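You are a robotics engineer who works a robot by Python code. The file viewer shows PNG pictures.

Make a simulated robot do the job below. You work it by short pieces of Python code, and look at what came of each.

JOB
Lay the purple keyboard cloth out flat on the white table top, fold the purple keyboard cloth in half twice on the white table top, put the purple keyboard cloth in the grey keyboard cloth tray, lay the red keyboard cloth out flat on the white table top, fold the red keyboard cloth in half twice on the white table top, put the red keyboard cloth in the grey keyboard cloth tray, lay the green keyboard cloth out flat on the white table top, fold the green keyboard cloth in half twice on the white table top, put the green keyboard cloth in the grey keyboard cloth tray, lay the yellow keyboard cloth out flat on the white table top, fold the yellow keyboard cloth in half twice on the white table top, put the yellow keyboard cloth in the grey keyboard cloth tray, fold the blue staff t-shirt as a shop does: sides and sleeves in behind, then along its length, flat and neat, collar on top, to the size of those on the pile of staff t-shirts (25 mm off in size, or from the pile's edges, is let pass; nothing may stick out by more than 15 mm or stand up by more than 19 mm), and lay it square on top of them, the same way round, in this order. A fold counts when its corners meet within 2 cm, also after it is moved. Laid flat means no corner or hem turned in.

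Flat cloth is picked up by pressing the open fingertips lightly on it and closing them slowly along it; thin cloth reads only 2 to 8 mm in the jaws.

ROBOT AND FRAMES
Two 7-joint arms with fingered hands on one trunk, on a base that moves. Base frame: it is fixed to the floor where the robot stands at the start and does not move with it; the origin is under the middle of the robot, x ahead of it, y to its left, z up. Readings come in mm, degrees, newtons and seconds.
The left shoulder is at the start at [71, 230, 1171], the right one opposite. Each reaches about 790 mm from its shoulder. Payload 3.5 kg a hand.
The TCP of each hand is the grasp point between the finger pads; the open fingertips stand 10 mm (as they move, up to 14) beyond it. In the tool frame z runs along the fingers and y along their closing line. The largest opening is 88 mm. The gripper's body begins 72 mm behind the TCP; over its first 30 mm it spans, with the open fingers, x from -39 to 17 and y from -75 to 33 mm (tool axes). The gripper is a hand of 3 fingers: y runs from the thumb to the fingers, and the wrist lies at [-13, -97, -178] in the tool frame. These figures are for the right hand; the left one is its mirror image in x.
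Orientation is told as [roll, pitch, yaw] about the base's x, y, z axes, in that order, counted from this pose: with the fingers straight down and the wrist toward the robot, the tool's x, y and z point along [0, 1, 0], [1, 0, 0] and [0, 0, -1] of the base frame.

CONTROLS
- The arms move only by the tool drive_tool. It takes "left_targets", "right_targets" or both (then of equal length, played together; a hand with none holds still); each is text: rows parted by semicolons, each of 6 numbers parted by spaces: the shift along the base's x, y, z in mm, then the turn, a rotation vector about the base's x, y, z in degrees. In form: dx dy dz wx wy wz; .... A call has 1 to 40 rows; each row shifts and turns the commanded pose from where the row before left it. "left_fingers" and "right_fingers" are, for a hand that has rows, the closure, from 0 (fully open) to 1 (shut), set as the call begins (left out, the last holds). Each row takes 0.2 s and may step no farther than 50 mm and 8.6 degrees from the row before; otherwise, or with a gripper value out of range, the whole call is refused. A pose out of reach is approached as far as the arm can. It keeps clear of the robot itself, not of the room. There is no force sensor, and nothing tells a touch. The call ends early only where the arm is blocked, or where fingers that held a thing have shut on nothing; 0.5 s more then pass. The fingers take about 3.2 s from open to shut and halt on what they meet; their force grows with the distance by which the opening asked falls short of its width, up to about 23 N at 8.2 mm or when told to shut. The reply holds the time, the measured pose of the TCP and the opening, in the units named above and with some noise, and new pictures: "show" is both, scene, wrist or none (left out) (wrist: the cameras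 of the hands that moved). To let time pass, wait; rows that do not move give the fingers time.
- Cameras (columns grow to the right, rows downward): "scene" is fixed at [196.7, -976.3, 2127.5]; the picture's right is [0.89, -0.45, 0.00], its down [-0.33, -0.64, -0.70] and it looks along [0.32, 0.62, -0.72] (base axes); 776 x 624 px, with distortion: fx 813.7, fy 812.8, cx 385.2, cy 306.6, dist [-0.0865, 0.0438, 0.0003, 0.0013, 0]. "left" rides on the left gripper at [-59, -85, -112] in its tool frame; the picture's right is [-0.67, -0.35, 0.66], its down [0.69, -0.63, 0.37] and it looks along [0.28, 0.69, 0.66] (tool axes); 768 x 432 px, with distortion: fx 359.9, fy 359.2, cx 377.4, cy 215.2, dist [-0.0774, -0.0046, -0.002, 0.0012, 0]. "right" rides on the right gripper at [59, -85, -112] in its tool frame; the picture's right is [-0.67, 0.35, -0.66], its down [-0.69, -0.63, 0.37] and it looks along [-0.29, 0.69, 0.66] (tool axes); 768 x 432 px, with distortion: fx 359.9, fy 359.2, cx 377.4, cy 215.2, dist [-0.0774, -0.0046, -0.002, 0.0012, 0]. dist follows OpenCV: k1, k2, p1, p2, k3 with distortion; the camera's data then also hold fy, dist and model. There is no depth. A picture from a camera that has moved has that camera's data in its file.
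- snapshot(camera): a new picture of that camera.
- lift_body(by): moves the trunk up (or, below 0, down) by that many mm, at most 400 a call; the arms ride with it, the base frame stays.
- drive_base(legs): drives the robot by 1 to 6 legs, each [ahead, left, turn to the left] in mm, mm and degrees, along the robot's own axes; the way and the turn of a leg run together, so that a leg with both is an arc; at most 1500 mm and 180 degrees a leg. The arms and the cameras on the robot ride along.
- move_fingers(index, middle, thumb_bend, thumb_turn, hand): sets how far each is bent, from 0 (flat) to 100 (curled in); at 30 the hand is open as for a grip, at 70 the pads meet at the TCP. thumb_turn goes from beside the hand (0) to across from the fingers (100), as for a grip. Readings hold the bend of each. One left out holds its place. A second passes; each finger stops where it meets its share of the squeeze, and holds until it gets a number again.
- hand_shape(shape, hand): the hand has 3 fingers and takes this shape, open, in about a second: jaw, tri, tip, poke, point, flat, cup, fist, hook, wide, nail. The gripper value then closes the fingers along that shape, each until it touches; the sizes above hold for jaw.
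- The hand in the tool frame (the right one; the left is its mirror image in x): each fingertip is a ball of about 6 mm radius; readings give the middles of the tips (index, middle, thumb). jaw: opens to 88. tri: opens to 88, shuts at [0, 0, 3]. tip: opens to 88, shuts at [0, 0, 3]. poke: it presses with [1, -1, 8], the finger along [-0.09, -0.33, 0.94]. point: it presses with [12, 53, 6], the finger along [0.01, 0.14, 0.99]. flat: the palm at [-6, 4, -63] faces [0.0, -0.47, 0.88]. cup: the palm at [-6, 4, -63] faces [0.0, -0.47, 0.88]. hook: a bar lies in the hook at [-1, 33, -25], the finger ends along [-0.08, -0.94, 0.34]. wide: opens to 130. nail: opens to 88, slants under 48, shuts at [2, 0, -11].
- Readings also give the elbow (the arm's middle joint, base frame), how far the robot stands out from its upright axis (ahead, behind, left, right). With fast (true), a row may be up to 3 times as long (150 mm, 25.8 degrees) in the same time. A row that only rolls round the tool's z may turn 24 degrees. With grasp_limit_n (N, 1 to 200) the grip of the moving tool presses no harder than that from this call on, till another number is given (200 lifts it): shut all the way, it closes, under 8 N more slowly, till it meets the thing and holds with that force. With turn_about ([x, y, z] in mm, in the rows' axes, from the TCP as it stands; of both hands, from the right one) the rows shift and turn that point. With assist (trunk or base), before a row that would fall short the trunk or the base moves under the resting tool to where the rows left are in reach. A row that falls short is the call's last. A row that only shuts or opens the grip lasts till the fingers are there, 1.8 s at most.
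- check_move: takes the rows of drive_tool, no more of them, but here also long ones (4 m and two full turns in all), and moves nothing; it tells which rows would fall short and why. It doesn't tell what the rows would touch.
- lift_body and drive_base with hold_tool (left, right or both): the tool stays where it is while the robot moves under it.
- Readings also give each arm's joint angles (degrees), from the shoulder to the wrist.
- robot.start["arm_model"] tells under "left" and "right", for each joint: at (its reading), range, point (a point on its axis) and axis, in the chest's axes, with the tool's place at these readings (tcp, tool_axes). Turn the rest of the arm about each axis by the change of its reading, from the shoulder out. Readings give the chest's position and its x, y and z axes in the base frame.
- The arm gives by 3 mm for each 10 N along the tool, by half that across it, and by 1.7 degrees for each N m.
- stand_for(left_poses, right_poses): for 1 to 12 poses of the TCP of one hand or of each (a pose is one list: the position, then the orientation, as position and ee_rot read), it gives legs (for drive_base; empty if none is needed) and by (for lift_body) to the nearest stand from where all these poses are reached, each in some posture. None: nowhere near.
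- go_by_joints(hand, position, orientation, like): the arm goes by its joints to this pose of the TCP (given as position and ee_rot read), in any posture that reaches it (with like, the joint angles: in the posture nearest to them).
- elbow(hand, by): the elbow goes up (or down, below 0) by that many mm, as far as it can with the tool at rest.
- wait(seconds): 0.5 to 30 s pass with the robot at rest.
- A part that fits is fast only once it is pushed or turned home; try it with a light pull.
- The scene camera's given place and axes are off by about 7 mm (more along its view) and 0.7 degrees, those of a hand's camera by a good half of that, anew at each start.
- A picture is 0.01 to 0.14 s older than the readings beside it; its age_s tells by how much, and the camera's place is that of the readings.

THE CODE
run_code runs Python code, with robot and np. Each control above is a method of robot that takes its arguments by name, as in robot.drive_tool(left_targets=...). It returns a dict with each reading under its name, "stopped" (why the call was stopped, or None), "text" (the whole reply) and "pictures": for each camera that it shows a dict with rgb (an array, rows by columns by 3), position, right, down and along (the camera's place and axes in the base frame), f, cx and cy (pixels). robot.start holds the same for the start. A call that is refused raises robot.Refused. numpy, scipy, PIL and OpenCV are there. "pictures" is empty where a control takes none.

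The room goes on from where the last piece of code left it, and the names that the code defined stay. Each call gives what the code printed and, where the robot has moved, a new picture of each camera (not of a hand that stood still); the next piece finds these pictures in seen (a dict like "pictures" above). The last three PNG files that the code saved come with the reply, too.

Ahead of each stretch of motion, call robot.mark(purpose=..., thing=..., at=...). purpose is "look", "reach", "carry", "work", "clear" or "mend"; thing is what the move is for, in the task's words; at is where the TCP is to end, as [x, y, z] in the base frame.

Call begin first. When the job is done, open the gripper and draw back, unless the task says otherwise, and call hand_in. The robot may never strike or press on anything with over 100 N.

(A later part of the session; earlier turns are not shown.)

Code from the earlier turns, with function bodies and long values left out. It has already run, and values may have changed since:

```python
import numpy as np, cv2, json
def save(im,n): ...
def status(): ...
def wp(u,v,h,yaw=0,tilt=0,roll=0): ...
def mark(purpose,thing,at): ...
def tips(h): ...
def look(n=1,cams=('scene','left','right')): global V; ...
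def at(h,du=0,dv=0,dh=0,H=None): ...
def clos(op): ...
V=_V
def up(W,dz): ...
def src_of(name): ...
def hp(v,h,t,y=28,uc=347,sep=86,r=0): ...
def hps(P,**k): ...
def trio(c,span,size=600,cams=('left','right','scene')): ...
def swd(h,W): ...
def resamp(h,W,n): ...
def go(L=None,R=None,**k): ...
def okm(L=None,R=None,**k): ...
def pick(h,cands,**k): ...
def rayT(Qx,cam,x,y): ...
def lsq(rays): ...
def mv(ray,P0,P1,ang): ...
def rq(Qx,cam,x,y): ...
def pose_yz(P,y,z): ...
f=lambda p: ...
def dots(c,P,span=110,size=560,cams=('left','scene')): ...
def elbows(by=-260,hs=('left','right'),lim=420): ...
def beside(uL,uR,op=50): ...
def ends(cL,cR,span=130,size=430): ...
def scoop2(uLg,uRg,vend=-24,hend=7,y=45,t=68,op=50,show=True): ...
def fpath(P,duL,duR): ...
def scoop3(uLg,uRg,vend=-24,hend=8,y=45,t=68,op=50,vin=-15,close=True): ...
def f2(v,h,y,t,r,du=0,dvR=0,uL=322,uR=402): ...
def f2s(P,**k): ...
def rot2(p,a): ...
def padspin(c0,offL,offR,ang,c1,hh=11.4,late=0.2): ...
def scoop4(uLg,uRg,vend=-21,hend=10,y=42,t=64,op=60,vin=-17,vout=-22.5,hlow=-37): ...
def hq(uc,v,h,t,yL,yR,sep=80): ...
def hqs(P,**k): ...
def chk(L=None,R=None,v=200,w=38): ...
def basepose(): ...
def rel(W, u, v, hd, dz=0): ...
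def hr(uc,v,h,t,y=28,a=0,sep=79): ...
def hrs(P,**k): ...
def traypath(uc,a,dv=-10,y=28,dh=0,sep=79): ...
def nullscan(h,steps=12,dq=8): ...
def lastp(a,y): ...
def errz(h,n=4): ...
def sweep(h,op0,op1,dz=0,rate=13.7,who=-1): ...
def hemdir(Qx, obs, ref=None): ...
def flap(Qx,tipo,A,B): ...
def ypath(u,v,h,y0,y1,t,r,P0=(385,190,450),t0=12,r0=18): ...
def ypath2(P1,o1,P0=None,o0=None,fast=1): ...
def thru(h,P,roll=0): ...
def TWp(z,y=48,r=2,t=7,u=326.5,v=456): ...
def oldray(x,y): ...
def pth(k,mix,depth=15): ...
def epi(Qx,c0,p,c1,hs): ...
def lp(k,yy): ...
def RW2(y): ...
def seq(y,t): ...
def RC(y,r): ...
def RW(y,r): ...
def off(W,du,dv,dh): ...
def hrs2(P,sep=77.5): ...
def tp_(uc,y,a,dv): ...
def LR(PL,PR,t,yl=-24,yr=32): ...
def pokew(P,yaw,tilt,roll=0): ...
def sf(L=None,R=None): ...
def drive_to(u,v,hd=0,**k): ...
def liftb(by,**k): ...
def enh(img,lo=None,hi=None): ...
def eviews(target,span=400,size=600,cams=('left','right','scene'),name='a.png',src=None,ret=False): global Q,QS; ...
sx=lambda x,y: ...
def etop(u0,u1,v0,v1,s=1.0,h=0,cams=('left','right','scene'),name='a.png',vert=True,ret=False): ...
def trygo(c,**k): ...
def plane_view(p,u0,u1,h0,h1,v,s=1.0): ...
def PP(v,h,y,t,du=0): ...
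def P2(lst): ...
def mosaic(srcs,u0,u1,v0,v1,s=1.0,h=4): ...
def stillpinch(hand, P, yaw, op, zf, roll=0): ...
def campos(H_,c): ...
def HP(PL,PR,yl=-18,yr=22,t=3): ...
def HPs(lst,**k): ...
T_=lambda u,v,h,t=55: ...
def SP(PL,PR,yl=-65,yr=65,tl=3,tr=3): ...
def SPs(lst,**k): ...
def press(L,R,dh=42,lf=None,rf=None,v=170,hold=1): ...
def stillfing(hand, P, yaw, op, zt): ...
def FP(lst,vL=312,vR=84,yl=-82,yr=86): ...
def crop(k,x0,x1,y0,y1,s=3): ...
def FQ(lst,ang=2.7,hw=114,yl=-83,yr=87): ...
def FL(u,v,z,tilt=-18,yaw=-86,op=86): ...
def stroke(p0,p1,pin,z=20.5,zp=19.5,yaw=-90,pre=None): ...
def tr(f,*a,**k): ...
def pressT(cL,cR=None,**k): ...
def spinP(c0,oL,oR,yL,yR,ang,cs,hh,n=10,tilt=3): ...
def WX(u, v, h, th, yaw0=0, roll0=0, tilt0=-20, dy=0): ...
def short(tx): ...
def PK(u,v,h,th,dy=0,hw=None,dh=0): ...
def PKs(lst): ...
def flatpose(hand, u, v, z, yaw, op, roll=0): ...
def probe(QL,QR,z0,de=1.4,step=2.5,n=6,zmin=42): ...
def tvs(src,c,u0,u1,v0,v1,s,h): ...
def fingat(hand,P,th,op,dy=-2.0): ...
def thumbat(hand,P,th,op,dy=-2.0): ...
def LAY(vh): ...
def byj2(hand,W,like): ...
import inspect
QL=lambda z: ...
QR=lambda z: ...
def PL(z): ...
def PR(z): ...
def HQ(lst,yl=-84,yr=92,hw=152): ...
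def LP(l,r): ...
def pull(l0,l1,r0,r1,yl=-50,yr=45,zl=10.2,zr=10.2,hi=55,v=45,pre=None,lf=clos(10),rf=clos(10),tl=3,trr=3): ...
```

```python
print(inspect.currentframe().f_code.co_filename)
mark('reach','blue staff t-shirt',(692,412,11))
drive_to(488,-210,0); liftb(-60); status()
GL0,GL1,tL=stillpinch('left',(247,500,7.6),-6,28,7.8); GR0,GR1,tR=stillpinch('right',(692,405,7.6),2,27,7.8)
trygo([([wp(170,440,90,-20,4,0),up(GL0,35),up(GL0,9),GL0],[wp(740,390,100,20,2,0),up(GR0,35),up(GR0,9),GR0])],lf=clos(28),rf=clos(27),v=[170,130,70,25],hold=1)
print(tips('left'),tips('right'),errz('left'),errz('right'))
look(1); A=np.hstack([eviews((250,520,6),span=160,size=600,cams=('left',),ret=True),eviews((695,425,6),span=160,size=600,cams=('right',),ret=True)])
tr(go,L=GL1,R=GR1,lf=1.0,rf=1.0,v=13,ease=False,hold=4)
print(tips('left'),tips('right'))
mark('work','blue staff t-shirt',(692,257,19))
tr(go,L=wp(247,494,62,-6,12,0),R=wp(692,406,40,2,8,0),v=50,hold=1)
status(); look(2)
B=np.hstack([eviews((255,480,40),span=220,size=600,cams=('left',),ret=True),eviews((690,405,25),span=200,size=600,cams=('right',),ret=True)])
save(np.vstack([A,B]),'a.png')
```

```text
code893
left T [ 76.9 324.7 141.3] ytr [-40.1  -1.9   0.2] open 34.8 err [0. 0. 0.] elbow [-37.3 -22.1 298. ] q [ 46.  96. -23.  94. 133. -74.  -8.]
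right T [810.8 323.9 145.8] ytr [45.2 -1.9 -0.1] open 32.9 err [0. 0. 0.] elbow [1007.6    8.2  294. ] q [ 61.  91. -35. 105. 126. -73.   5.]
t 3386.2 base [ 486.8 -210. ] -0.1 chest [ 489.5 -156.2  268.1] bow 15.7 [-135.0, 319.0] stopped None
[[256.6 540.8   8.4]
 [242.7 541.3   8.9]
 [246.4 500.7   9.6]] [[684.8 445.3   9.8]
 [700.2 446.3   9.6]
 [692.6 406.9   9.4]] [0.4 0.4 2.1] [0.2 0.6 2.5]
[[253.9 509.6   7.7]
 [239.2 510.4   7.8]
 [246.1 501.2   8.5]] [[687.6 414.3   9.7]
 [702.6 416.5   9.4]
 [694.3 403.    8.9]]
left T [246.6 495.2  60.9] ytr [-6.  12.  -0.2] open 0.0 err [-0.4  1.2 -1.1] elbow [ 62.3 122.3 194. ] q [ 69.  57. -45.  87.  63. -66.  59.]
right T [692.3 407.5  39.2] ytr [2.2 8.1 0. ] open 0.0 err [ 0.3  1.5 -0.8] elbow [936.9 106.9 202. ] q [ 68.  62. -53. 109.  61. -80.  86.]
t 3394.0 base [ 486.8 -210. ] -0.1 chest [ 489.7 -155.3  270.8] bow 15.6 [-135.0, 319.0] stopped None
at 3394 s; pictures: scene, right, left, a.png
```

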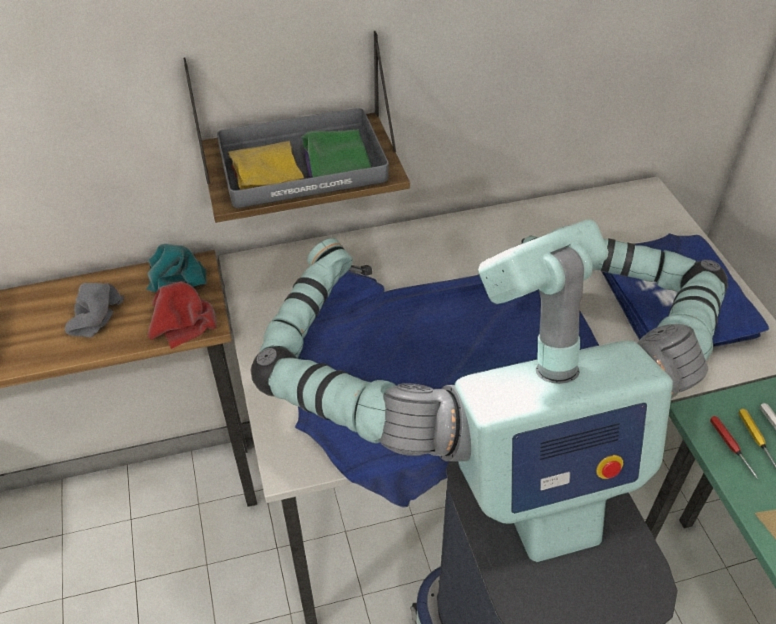

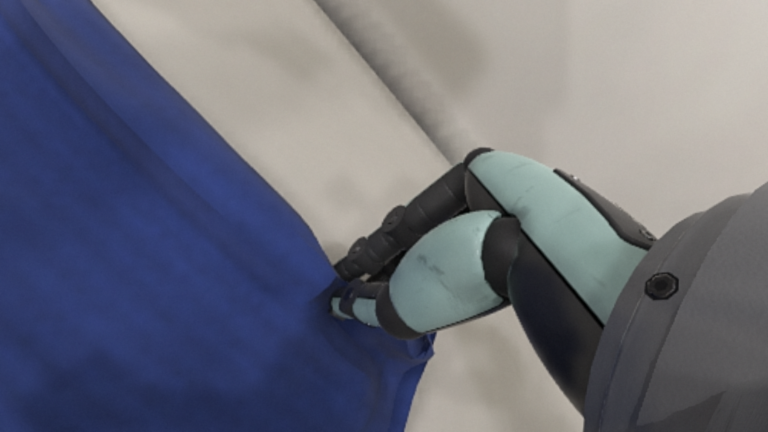

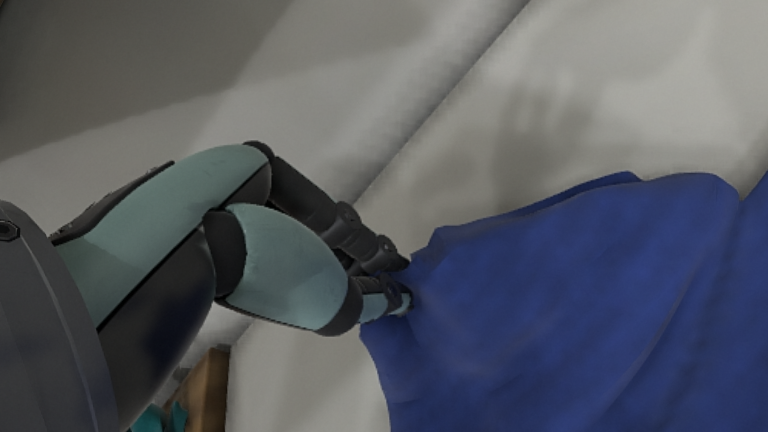

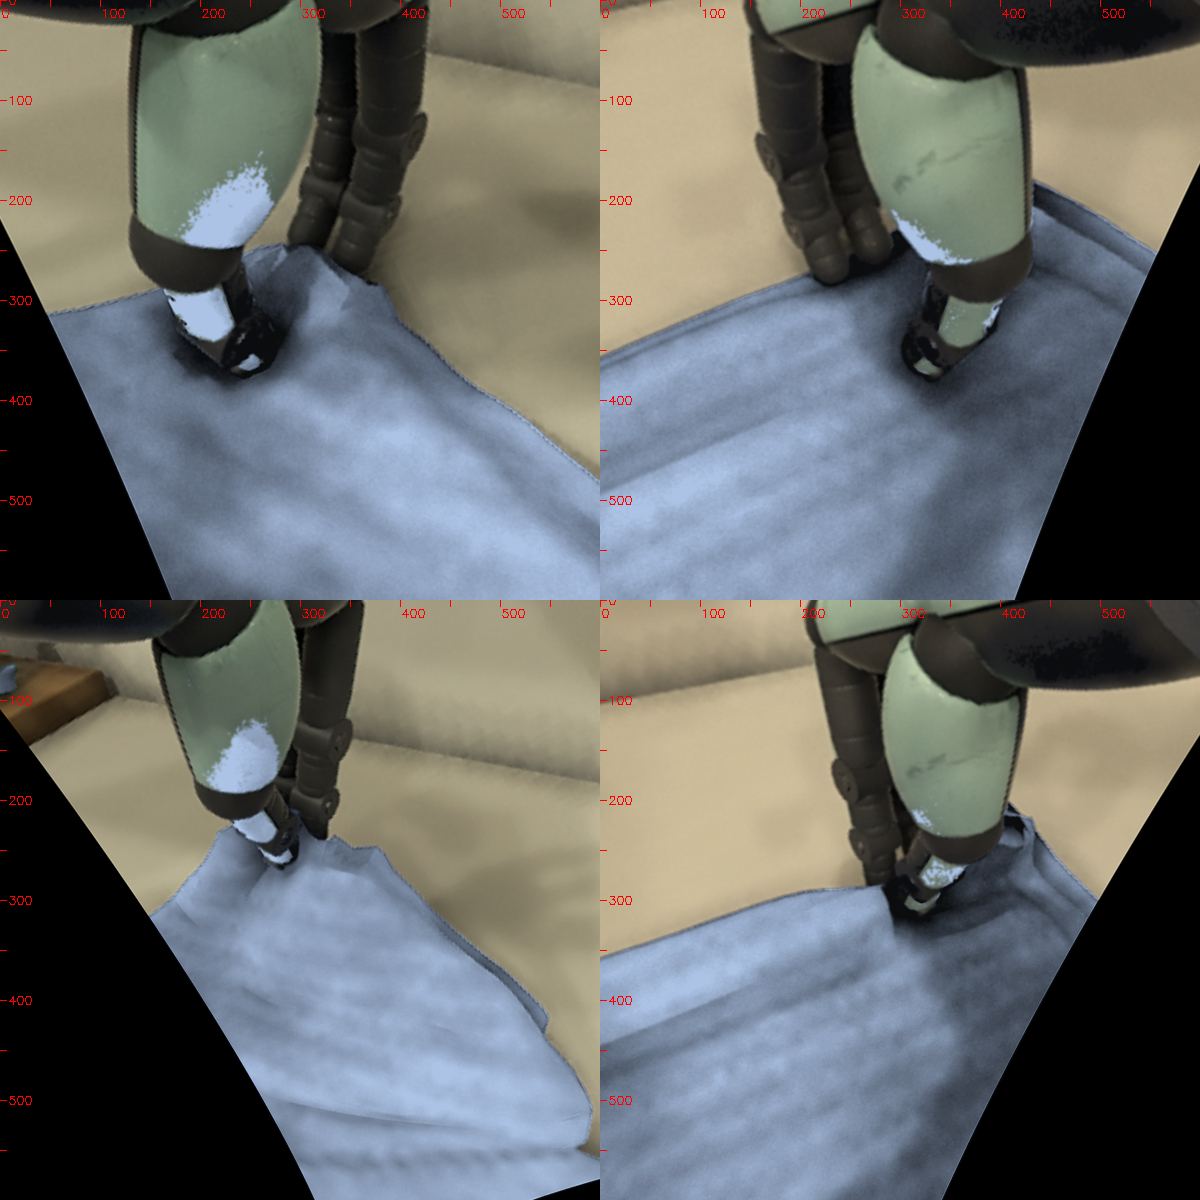

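```python
trygo([([wp(247,450,113,-6,22,0),wp(247,388,132,-6,24,0)],[wp(692,399,55,2,12,0),wp(692,388,64,2,15,0)])],v=85,w=25)
drive_to(487,-312,0); status()
trygo([([wp(247,222,88,-y,t+4,0),wp(247,182,46,-y,t,0),wp(247,168,25,-y,t,0)],[wp(692,274,48,2,14,0),wp(692,263,33,2,13,0),wp(692,258,22,2,12,0)]) for y,t in((6,12),(14,6),(22,0))],v=[85,65,40],w=25,hold=2)
status(); look(3)
etop(20,860,-80,480,1.9,8,cams=('scene',),name='c.png')
save(np.hstack([etop(60,500,80,420,2.0,8,cams=('left',),ret=True),etop(400,840,80,420,2.0,8,cams=('right',),ret=True)]),'a.png')
```

```text
left T [246.4 288.7 129.7] ytr [-5.8 23.9 -0.2] open 0.0 err [0. 0. 0.] elbow [ -5.4 -52.2 222. ] q [ 56.  75. -35. 123.  53. -72.  82.]
right T [691.3 289.   62. ] ytr [ 2.2 15.   0.2] open 0.0 err [0. 0. 0.] elbow [951.3 -10.7 204. ] q [ 64.  66. -50. 118.  54. -81.  92.]
t 3398.1 base [ 487.4 -315.5] -0.1 chest [ 489.4 -257.   271.4] bow 15.5 [-136.0, 318.0] stopped None
left T [247.3 167.9  25.3] ytr [-5.7 12.1 -0.2] open 0.0 err [ 0.3 -0.1  0.3] elbow [ -27.9 -105.9  208. ] q [ 39.  80. -38. 139.  47. -77.  94.]
right T [691.5 257.2  22.5] ytr [ 2.3 12.1  0. ] open 0.0 err [-0.5 -0.8  0.5] elbow [957.1 -23.8 188. ] q [ 59.  66. -52. 121.  51. -82.  95.]
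t 3401.7 base [ 487.4 -315.4] -0.1 chest [ 489.3 -257.7  271.5] bow 15.5 [-136.0, 318.0] stopped None
at 3402 s; pictures: scene, right, left, c.png, a.png
```

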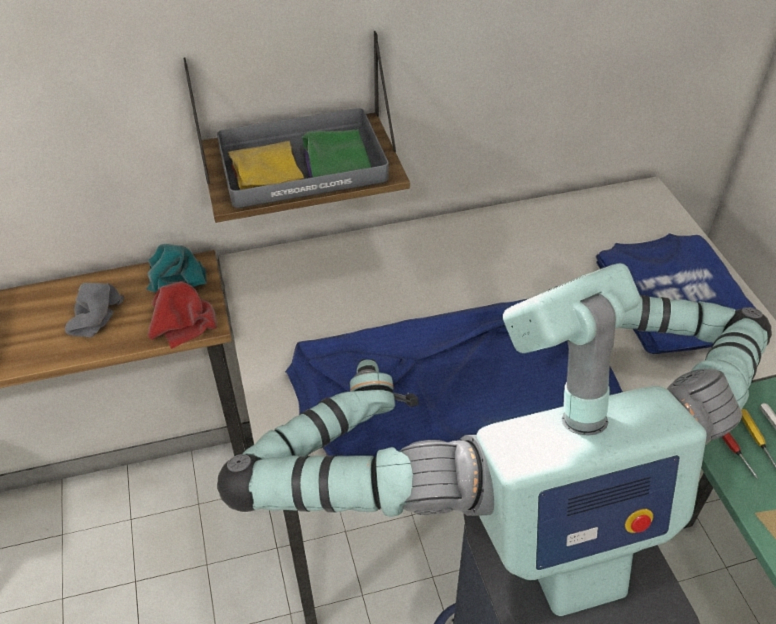

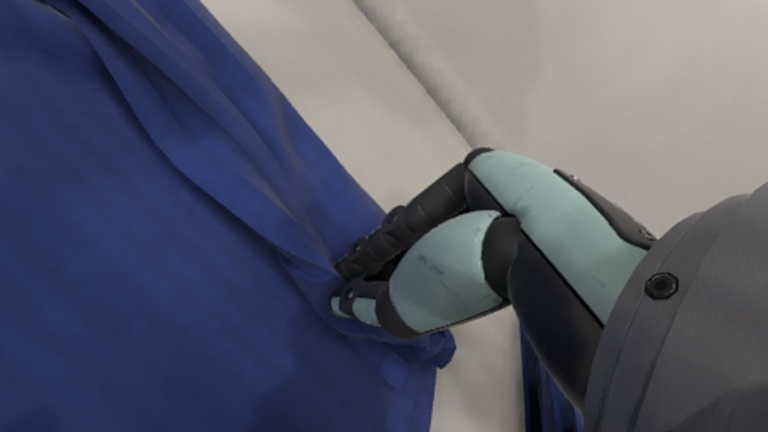

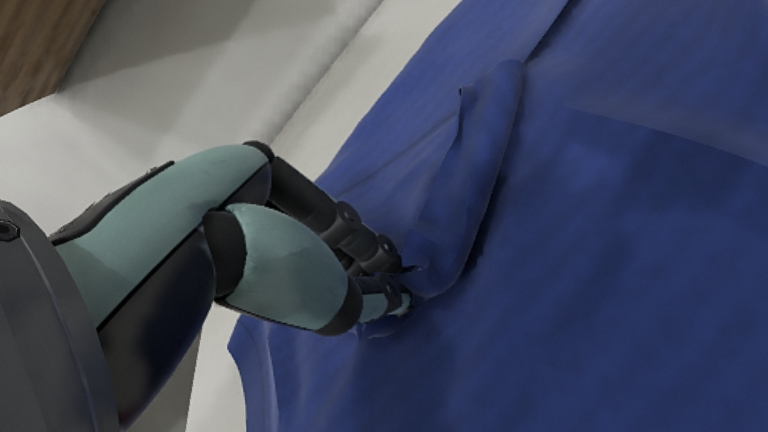

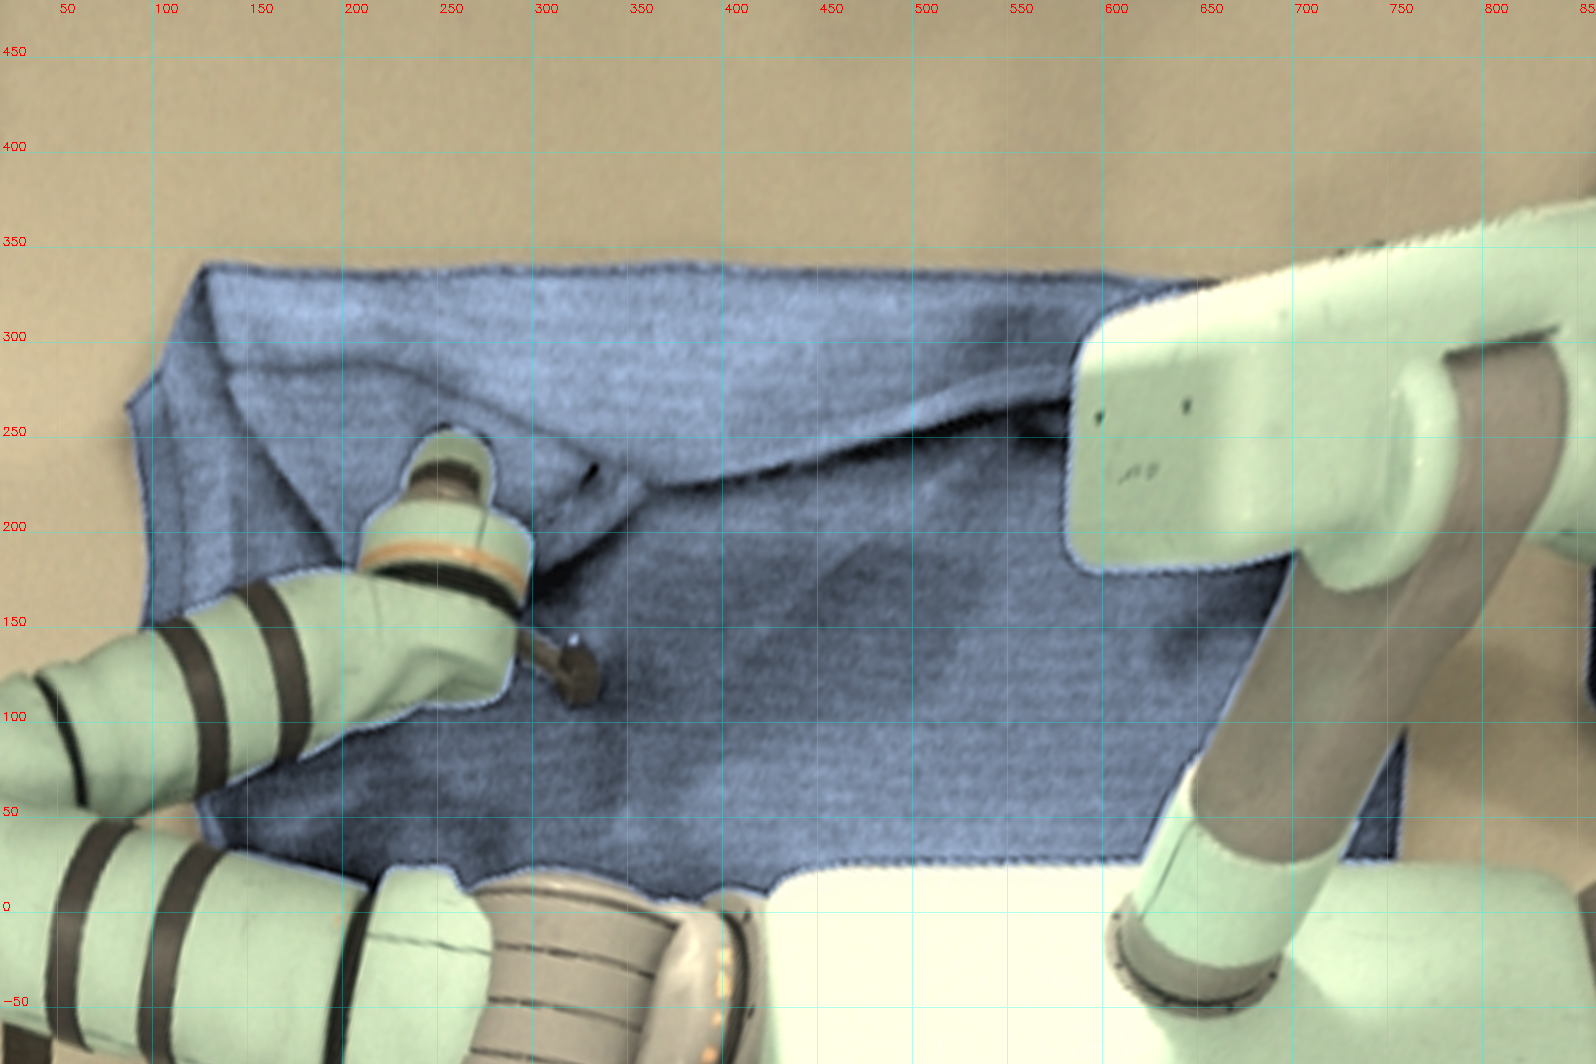

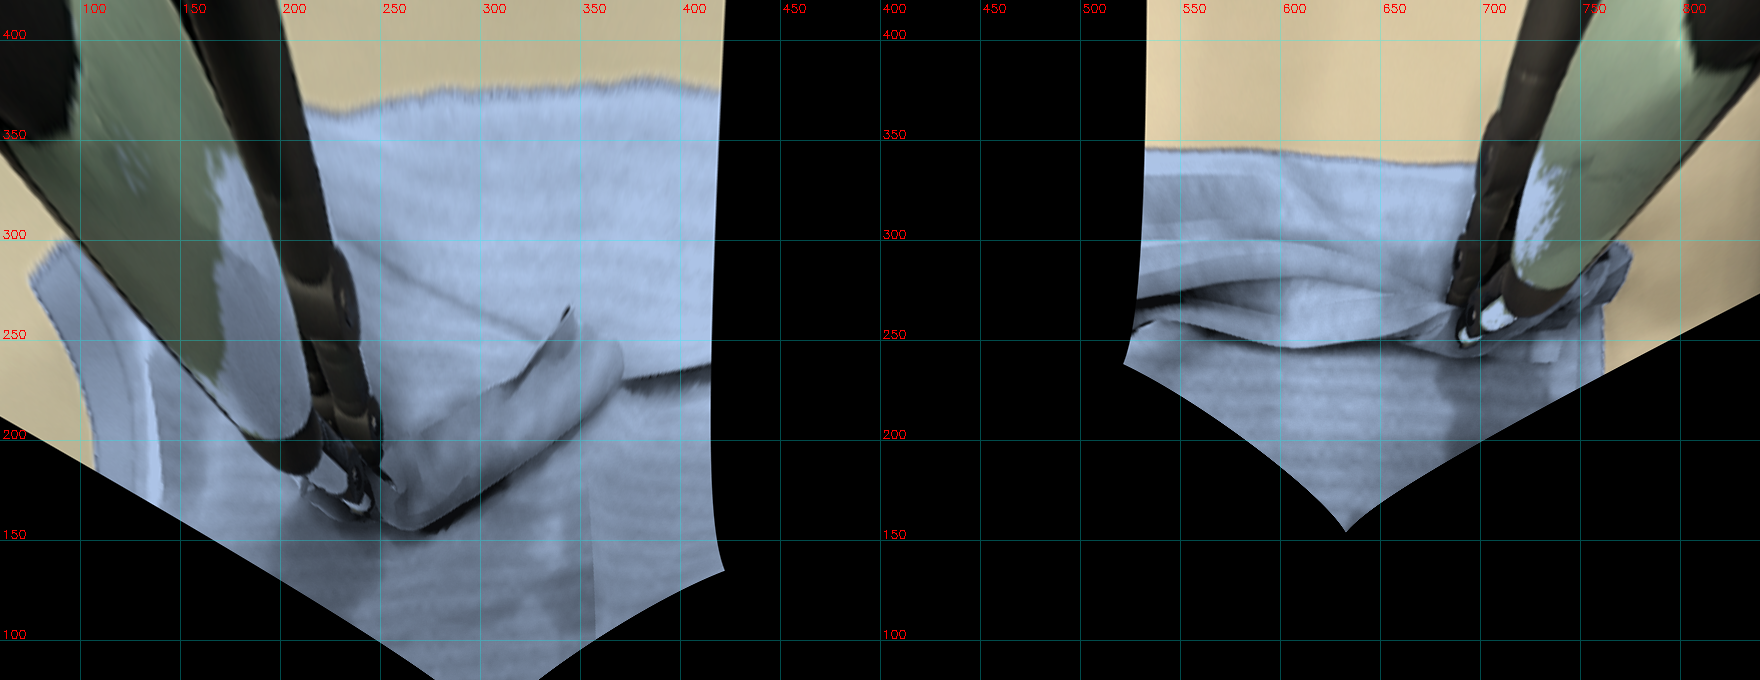

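```python
tr(go,L=wp(245,140,23,-6,12,0),R=wp(696,232,21,2,12,0),v=35,hold=1)
look(1); A=etop(20,860,-40,400,1.05,8,cams=('scene',),ret=True)
mark('clear','blue staff t-shirt',(700,170,100))
tr(go,L=wp(245,132,25,-6,8,0),R=wp(696,224,23,2,8,0),lf=clos(28),rf=clos(28),v=8,ease=False,hold=2)
tr(trygo,[([wp(243,105,24,-y,2,0),wp(240,80,30,-y,-2,0)],[wp(698,198,22,2,5,0),wp(700,172,27,2,2,0)]) for y in(8,18,28)],v=45)
mark('reach','blue staff t-shirt',(700,-30,15))
tr(trygo,[([wp(215,85,75,-y,-4,0),wp(110,140,150,-42,-4,0),wp(70,170,205,-46,-6,0)],[wp(715,170,80,8,0,0),wp(790,170,150,35,-2,0),wp(815,175,205,48,-6,0)]) for y in(22,32)],v=160,hold=1)
status(); look(3); Vf=V
etop(20,860,-80,420,1.9,8,cams=('scene',),name='c.png')
save(np.hstack([etop(40,480,-20,400,2.0,8,cams=('left',),ret=True),etop(400,840,-20,400,2.0,8,cams=('right',),ret=True)]),'a.png')
```

```text
0 left hand would fall short: row 2, 3, 4, 5, 6 (row 2: joint 4 at its end (1 is at the shoulder); short by 5.0 mm and 1.0 degrees; another posture of the arm reaches the last pose; with assist the robot looks for a place from which the rows are in reach)
1 left hand would fall short: row 5, 6 (row 5: joint 4 at its end (1 is at the shoulder); short by 8.0 mm and 1.0 degrees; another posture of the arm reaches the last pose; with assist the robot looks for a place from which the rows are in reach)
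fallback 2
left T [ 70.2 169.1 205.6] ytr [-45.9  -5.8   0. ] open 28.7 err [ 0.2 -0.9  0.6] elbow [ -42.3 -149.8  308. ] q [ 29.  97.   5.  97. 143. -95.  -0.]
right T [814.6 174.6 205.6] ytr [47.9 -6.   0.3] open 29.3 err [-0.4 -0.4  0.6] elbow [1010.1 -121.   335. ] q [ 64.  99. -32. 109. 138. -84.   8.]
t 3410.9 base [ 487.4 -315.4] -0.1 chest [ 489.3 -258.2  271.6] bow 15.4 [-136.0, 318.0] stopped None
at 3411 s; pictures: scene, right, left, c.png, a.png
```

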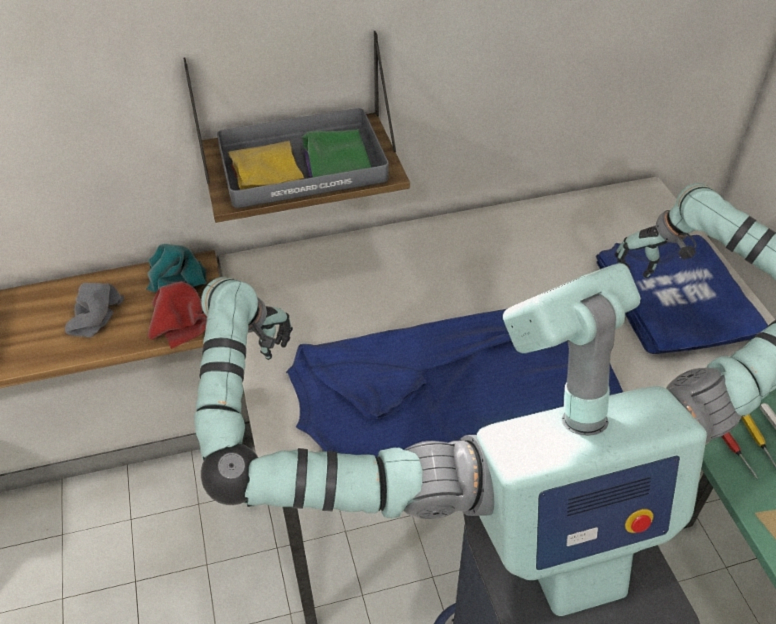

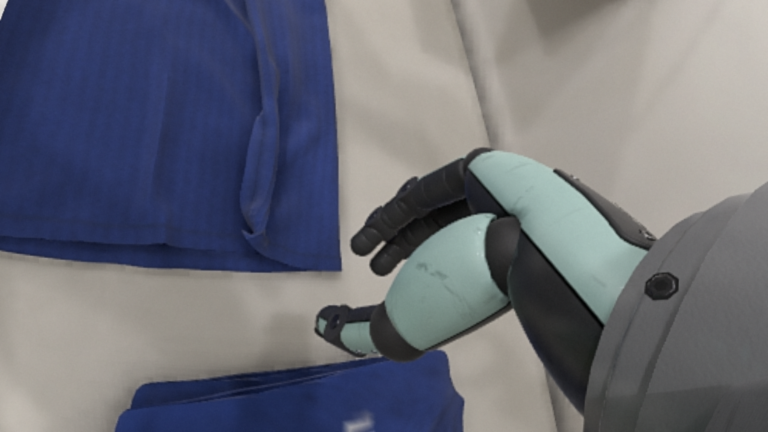

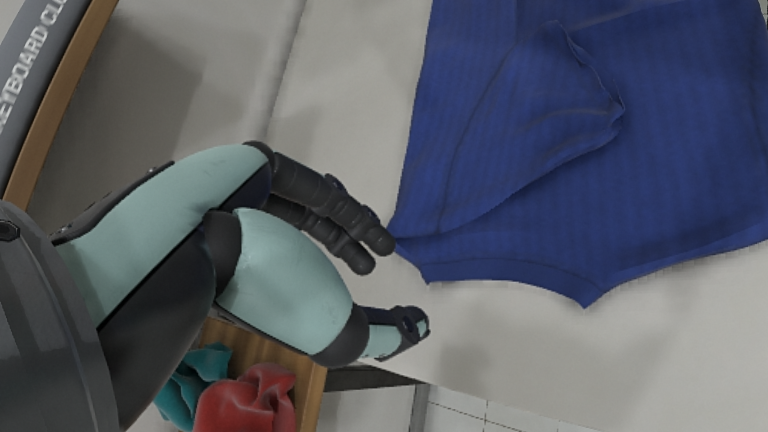

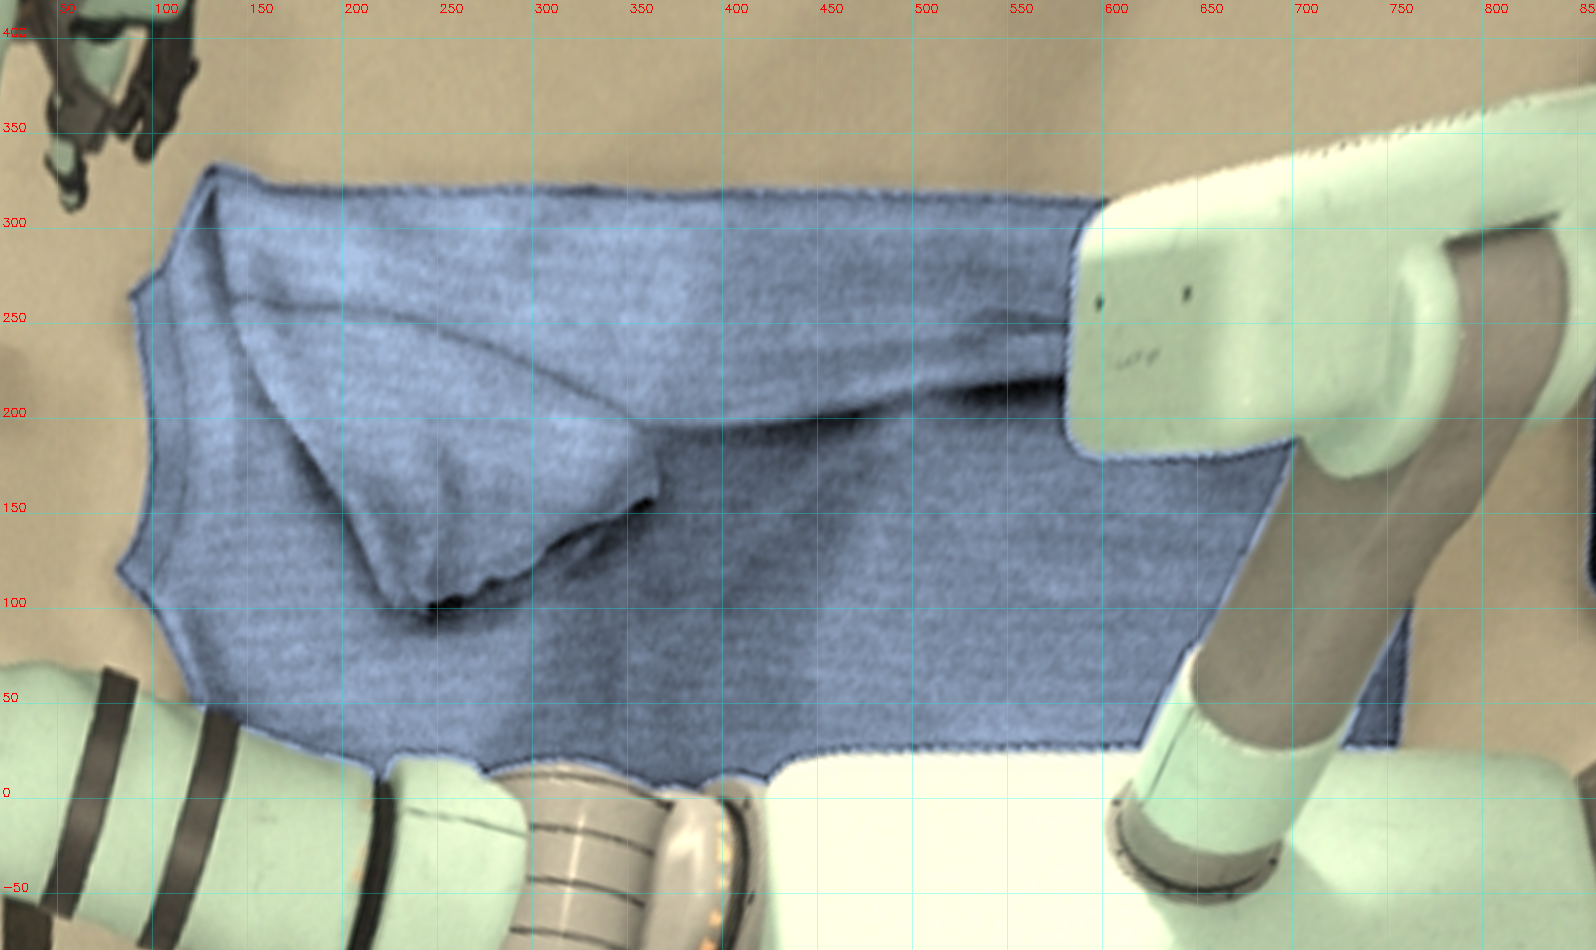

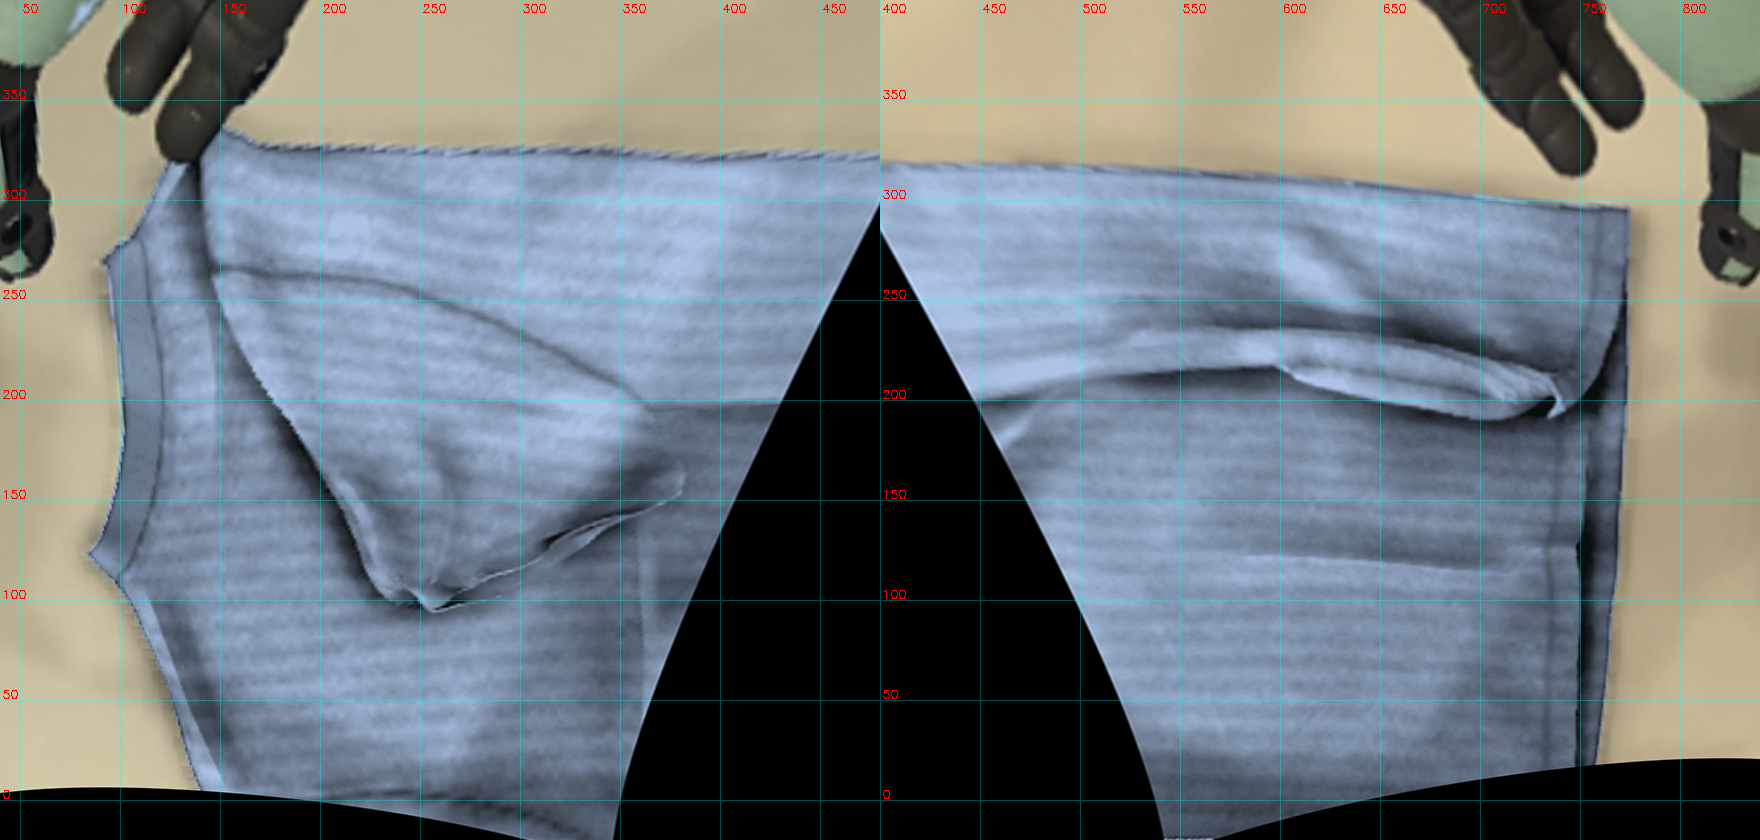

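```python
mark('work','blue staff t-shirt',(665,420,12))
drive_to(488,-255,0)
ok=pull((215,292),(215,427),(665,274),(665,419),yl=-28,yr=24,zl=12.3,zr=12.6,v=60)
mark('reach','blue staff t-shirt',(690,100,12))
tr(trygo,[([wp(150,360,130,-30,0,0),wp(120,300,190,-34,-6,0)],[wp(730,360,130,28,0,0),wp(770,300,190,34,-6,0)])],lf=clos(28),rf=clos(28),v=170)
liftb(110); drive_to(488,-400,0)
status(); look(3); Vf=V
etop(20,860,-80,520,1.9,6,cams=('scene',),name='c.png')
save(np.hstack([etop(40,480,-60,500,2.0,6,cams=('left',),ret=True),etop(400,840,-60,500,2.0,6,cams=('right',),ret=True)]),'a.png')
```

```text
press [10.8 10.9 10.5] [11.2 11.4 11.1] 1.1 1.3
end [-0.4 -1.5  1.3] [ 0.3 -0.4  1. ]
left T [115.9 148.4 300.2] ytr [-34.1  -6.1   0. ] open 28.1 err [0. 0. 0.] elbow [  -4.2 -175.6  400. ] q [ 64.  77. -34.  84. 122. -94.  15.]
right T [767.4 149.3 300.6] ytr [34.2 -6.   0. ] open 28.7 err [0. 0. 0.] elbow [ 962.9 -149.3  416. ] q [ 73.  74. -46.  93. 117. -88.  28.]
t 3426.2 base [ 491.4 -400.4] 0.2 chest [ 488.3 -393.1  390.2] bow 6.8 [-246.0, 208.0] stopped None
at 3426 s; pictures: scene, right, left, c.png, a.png
```

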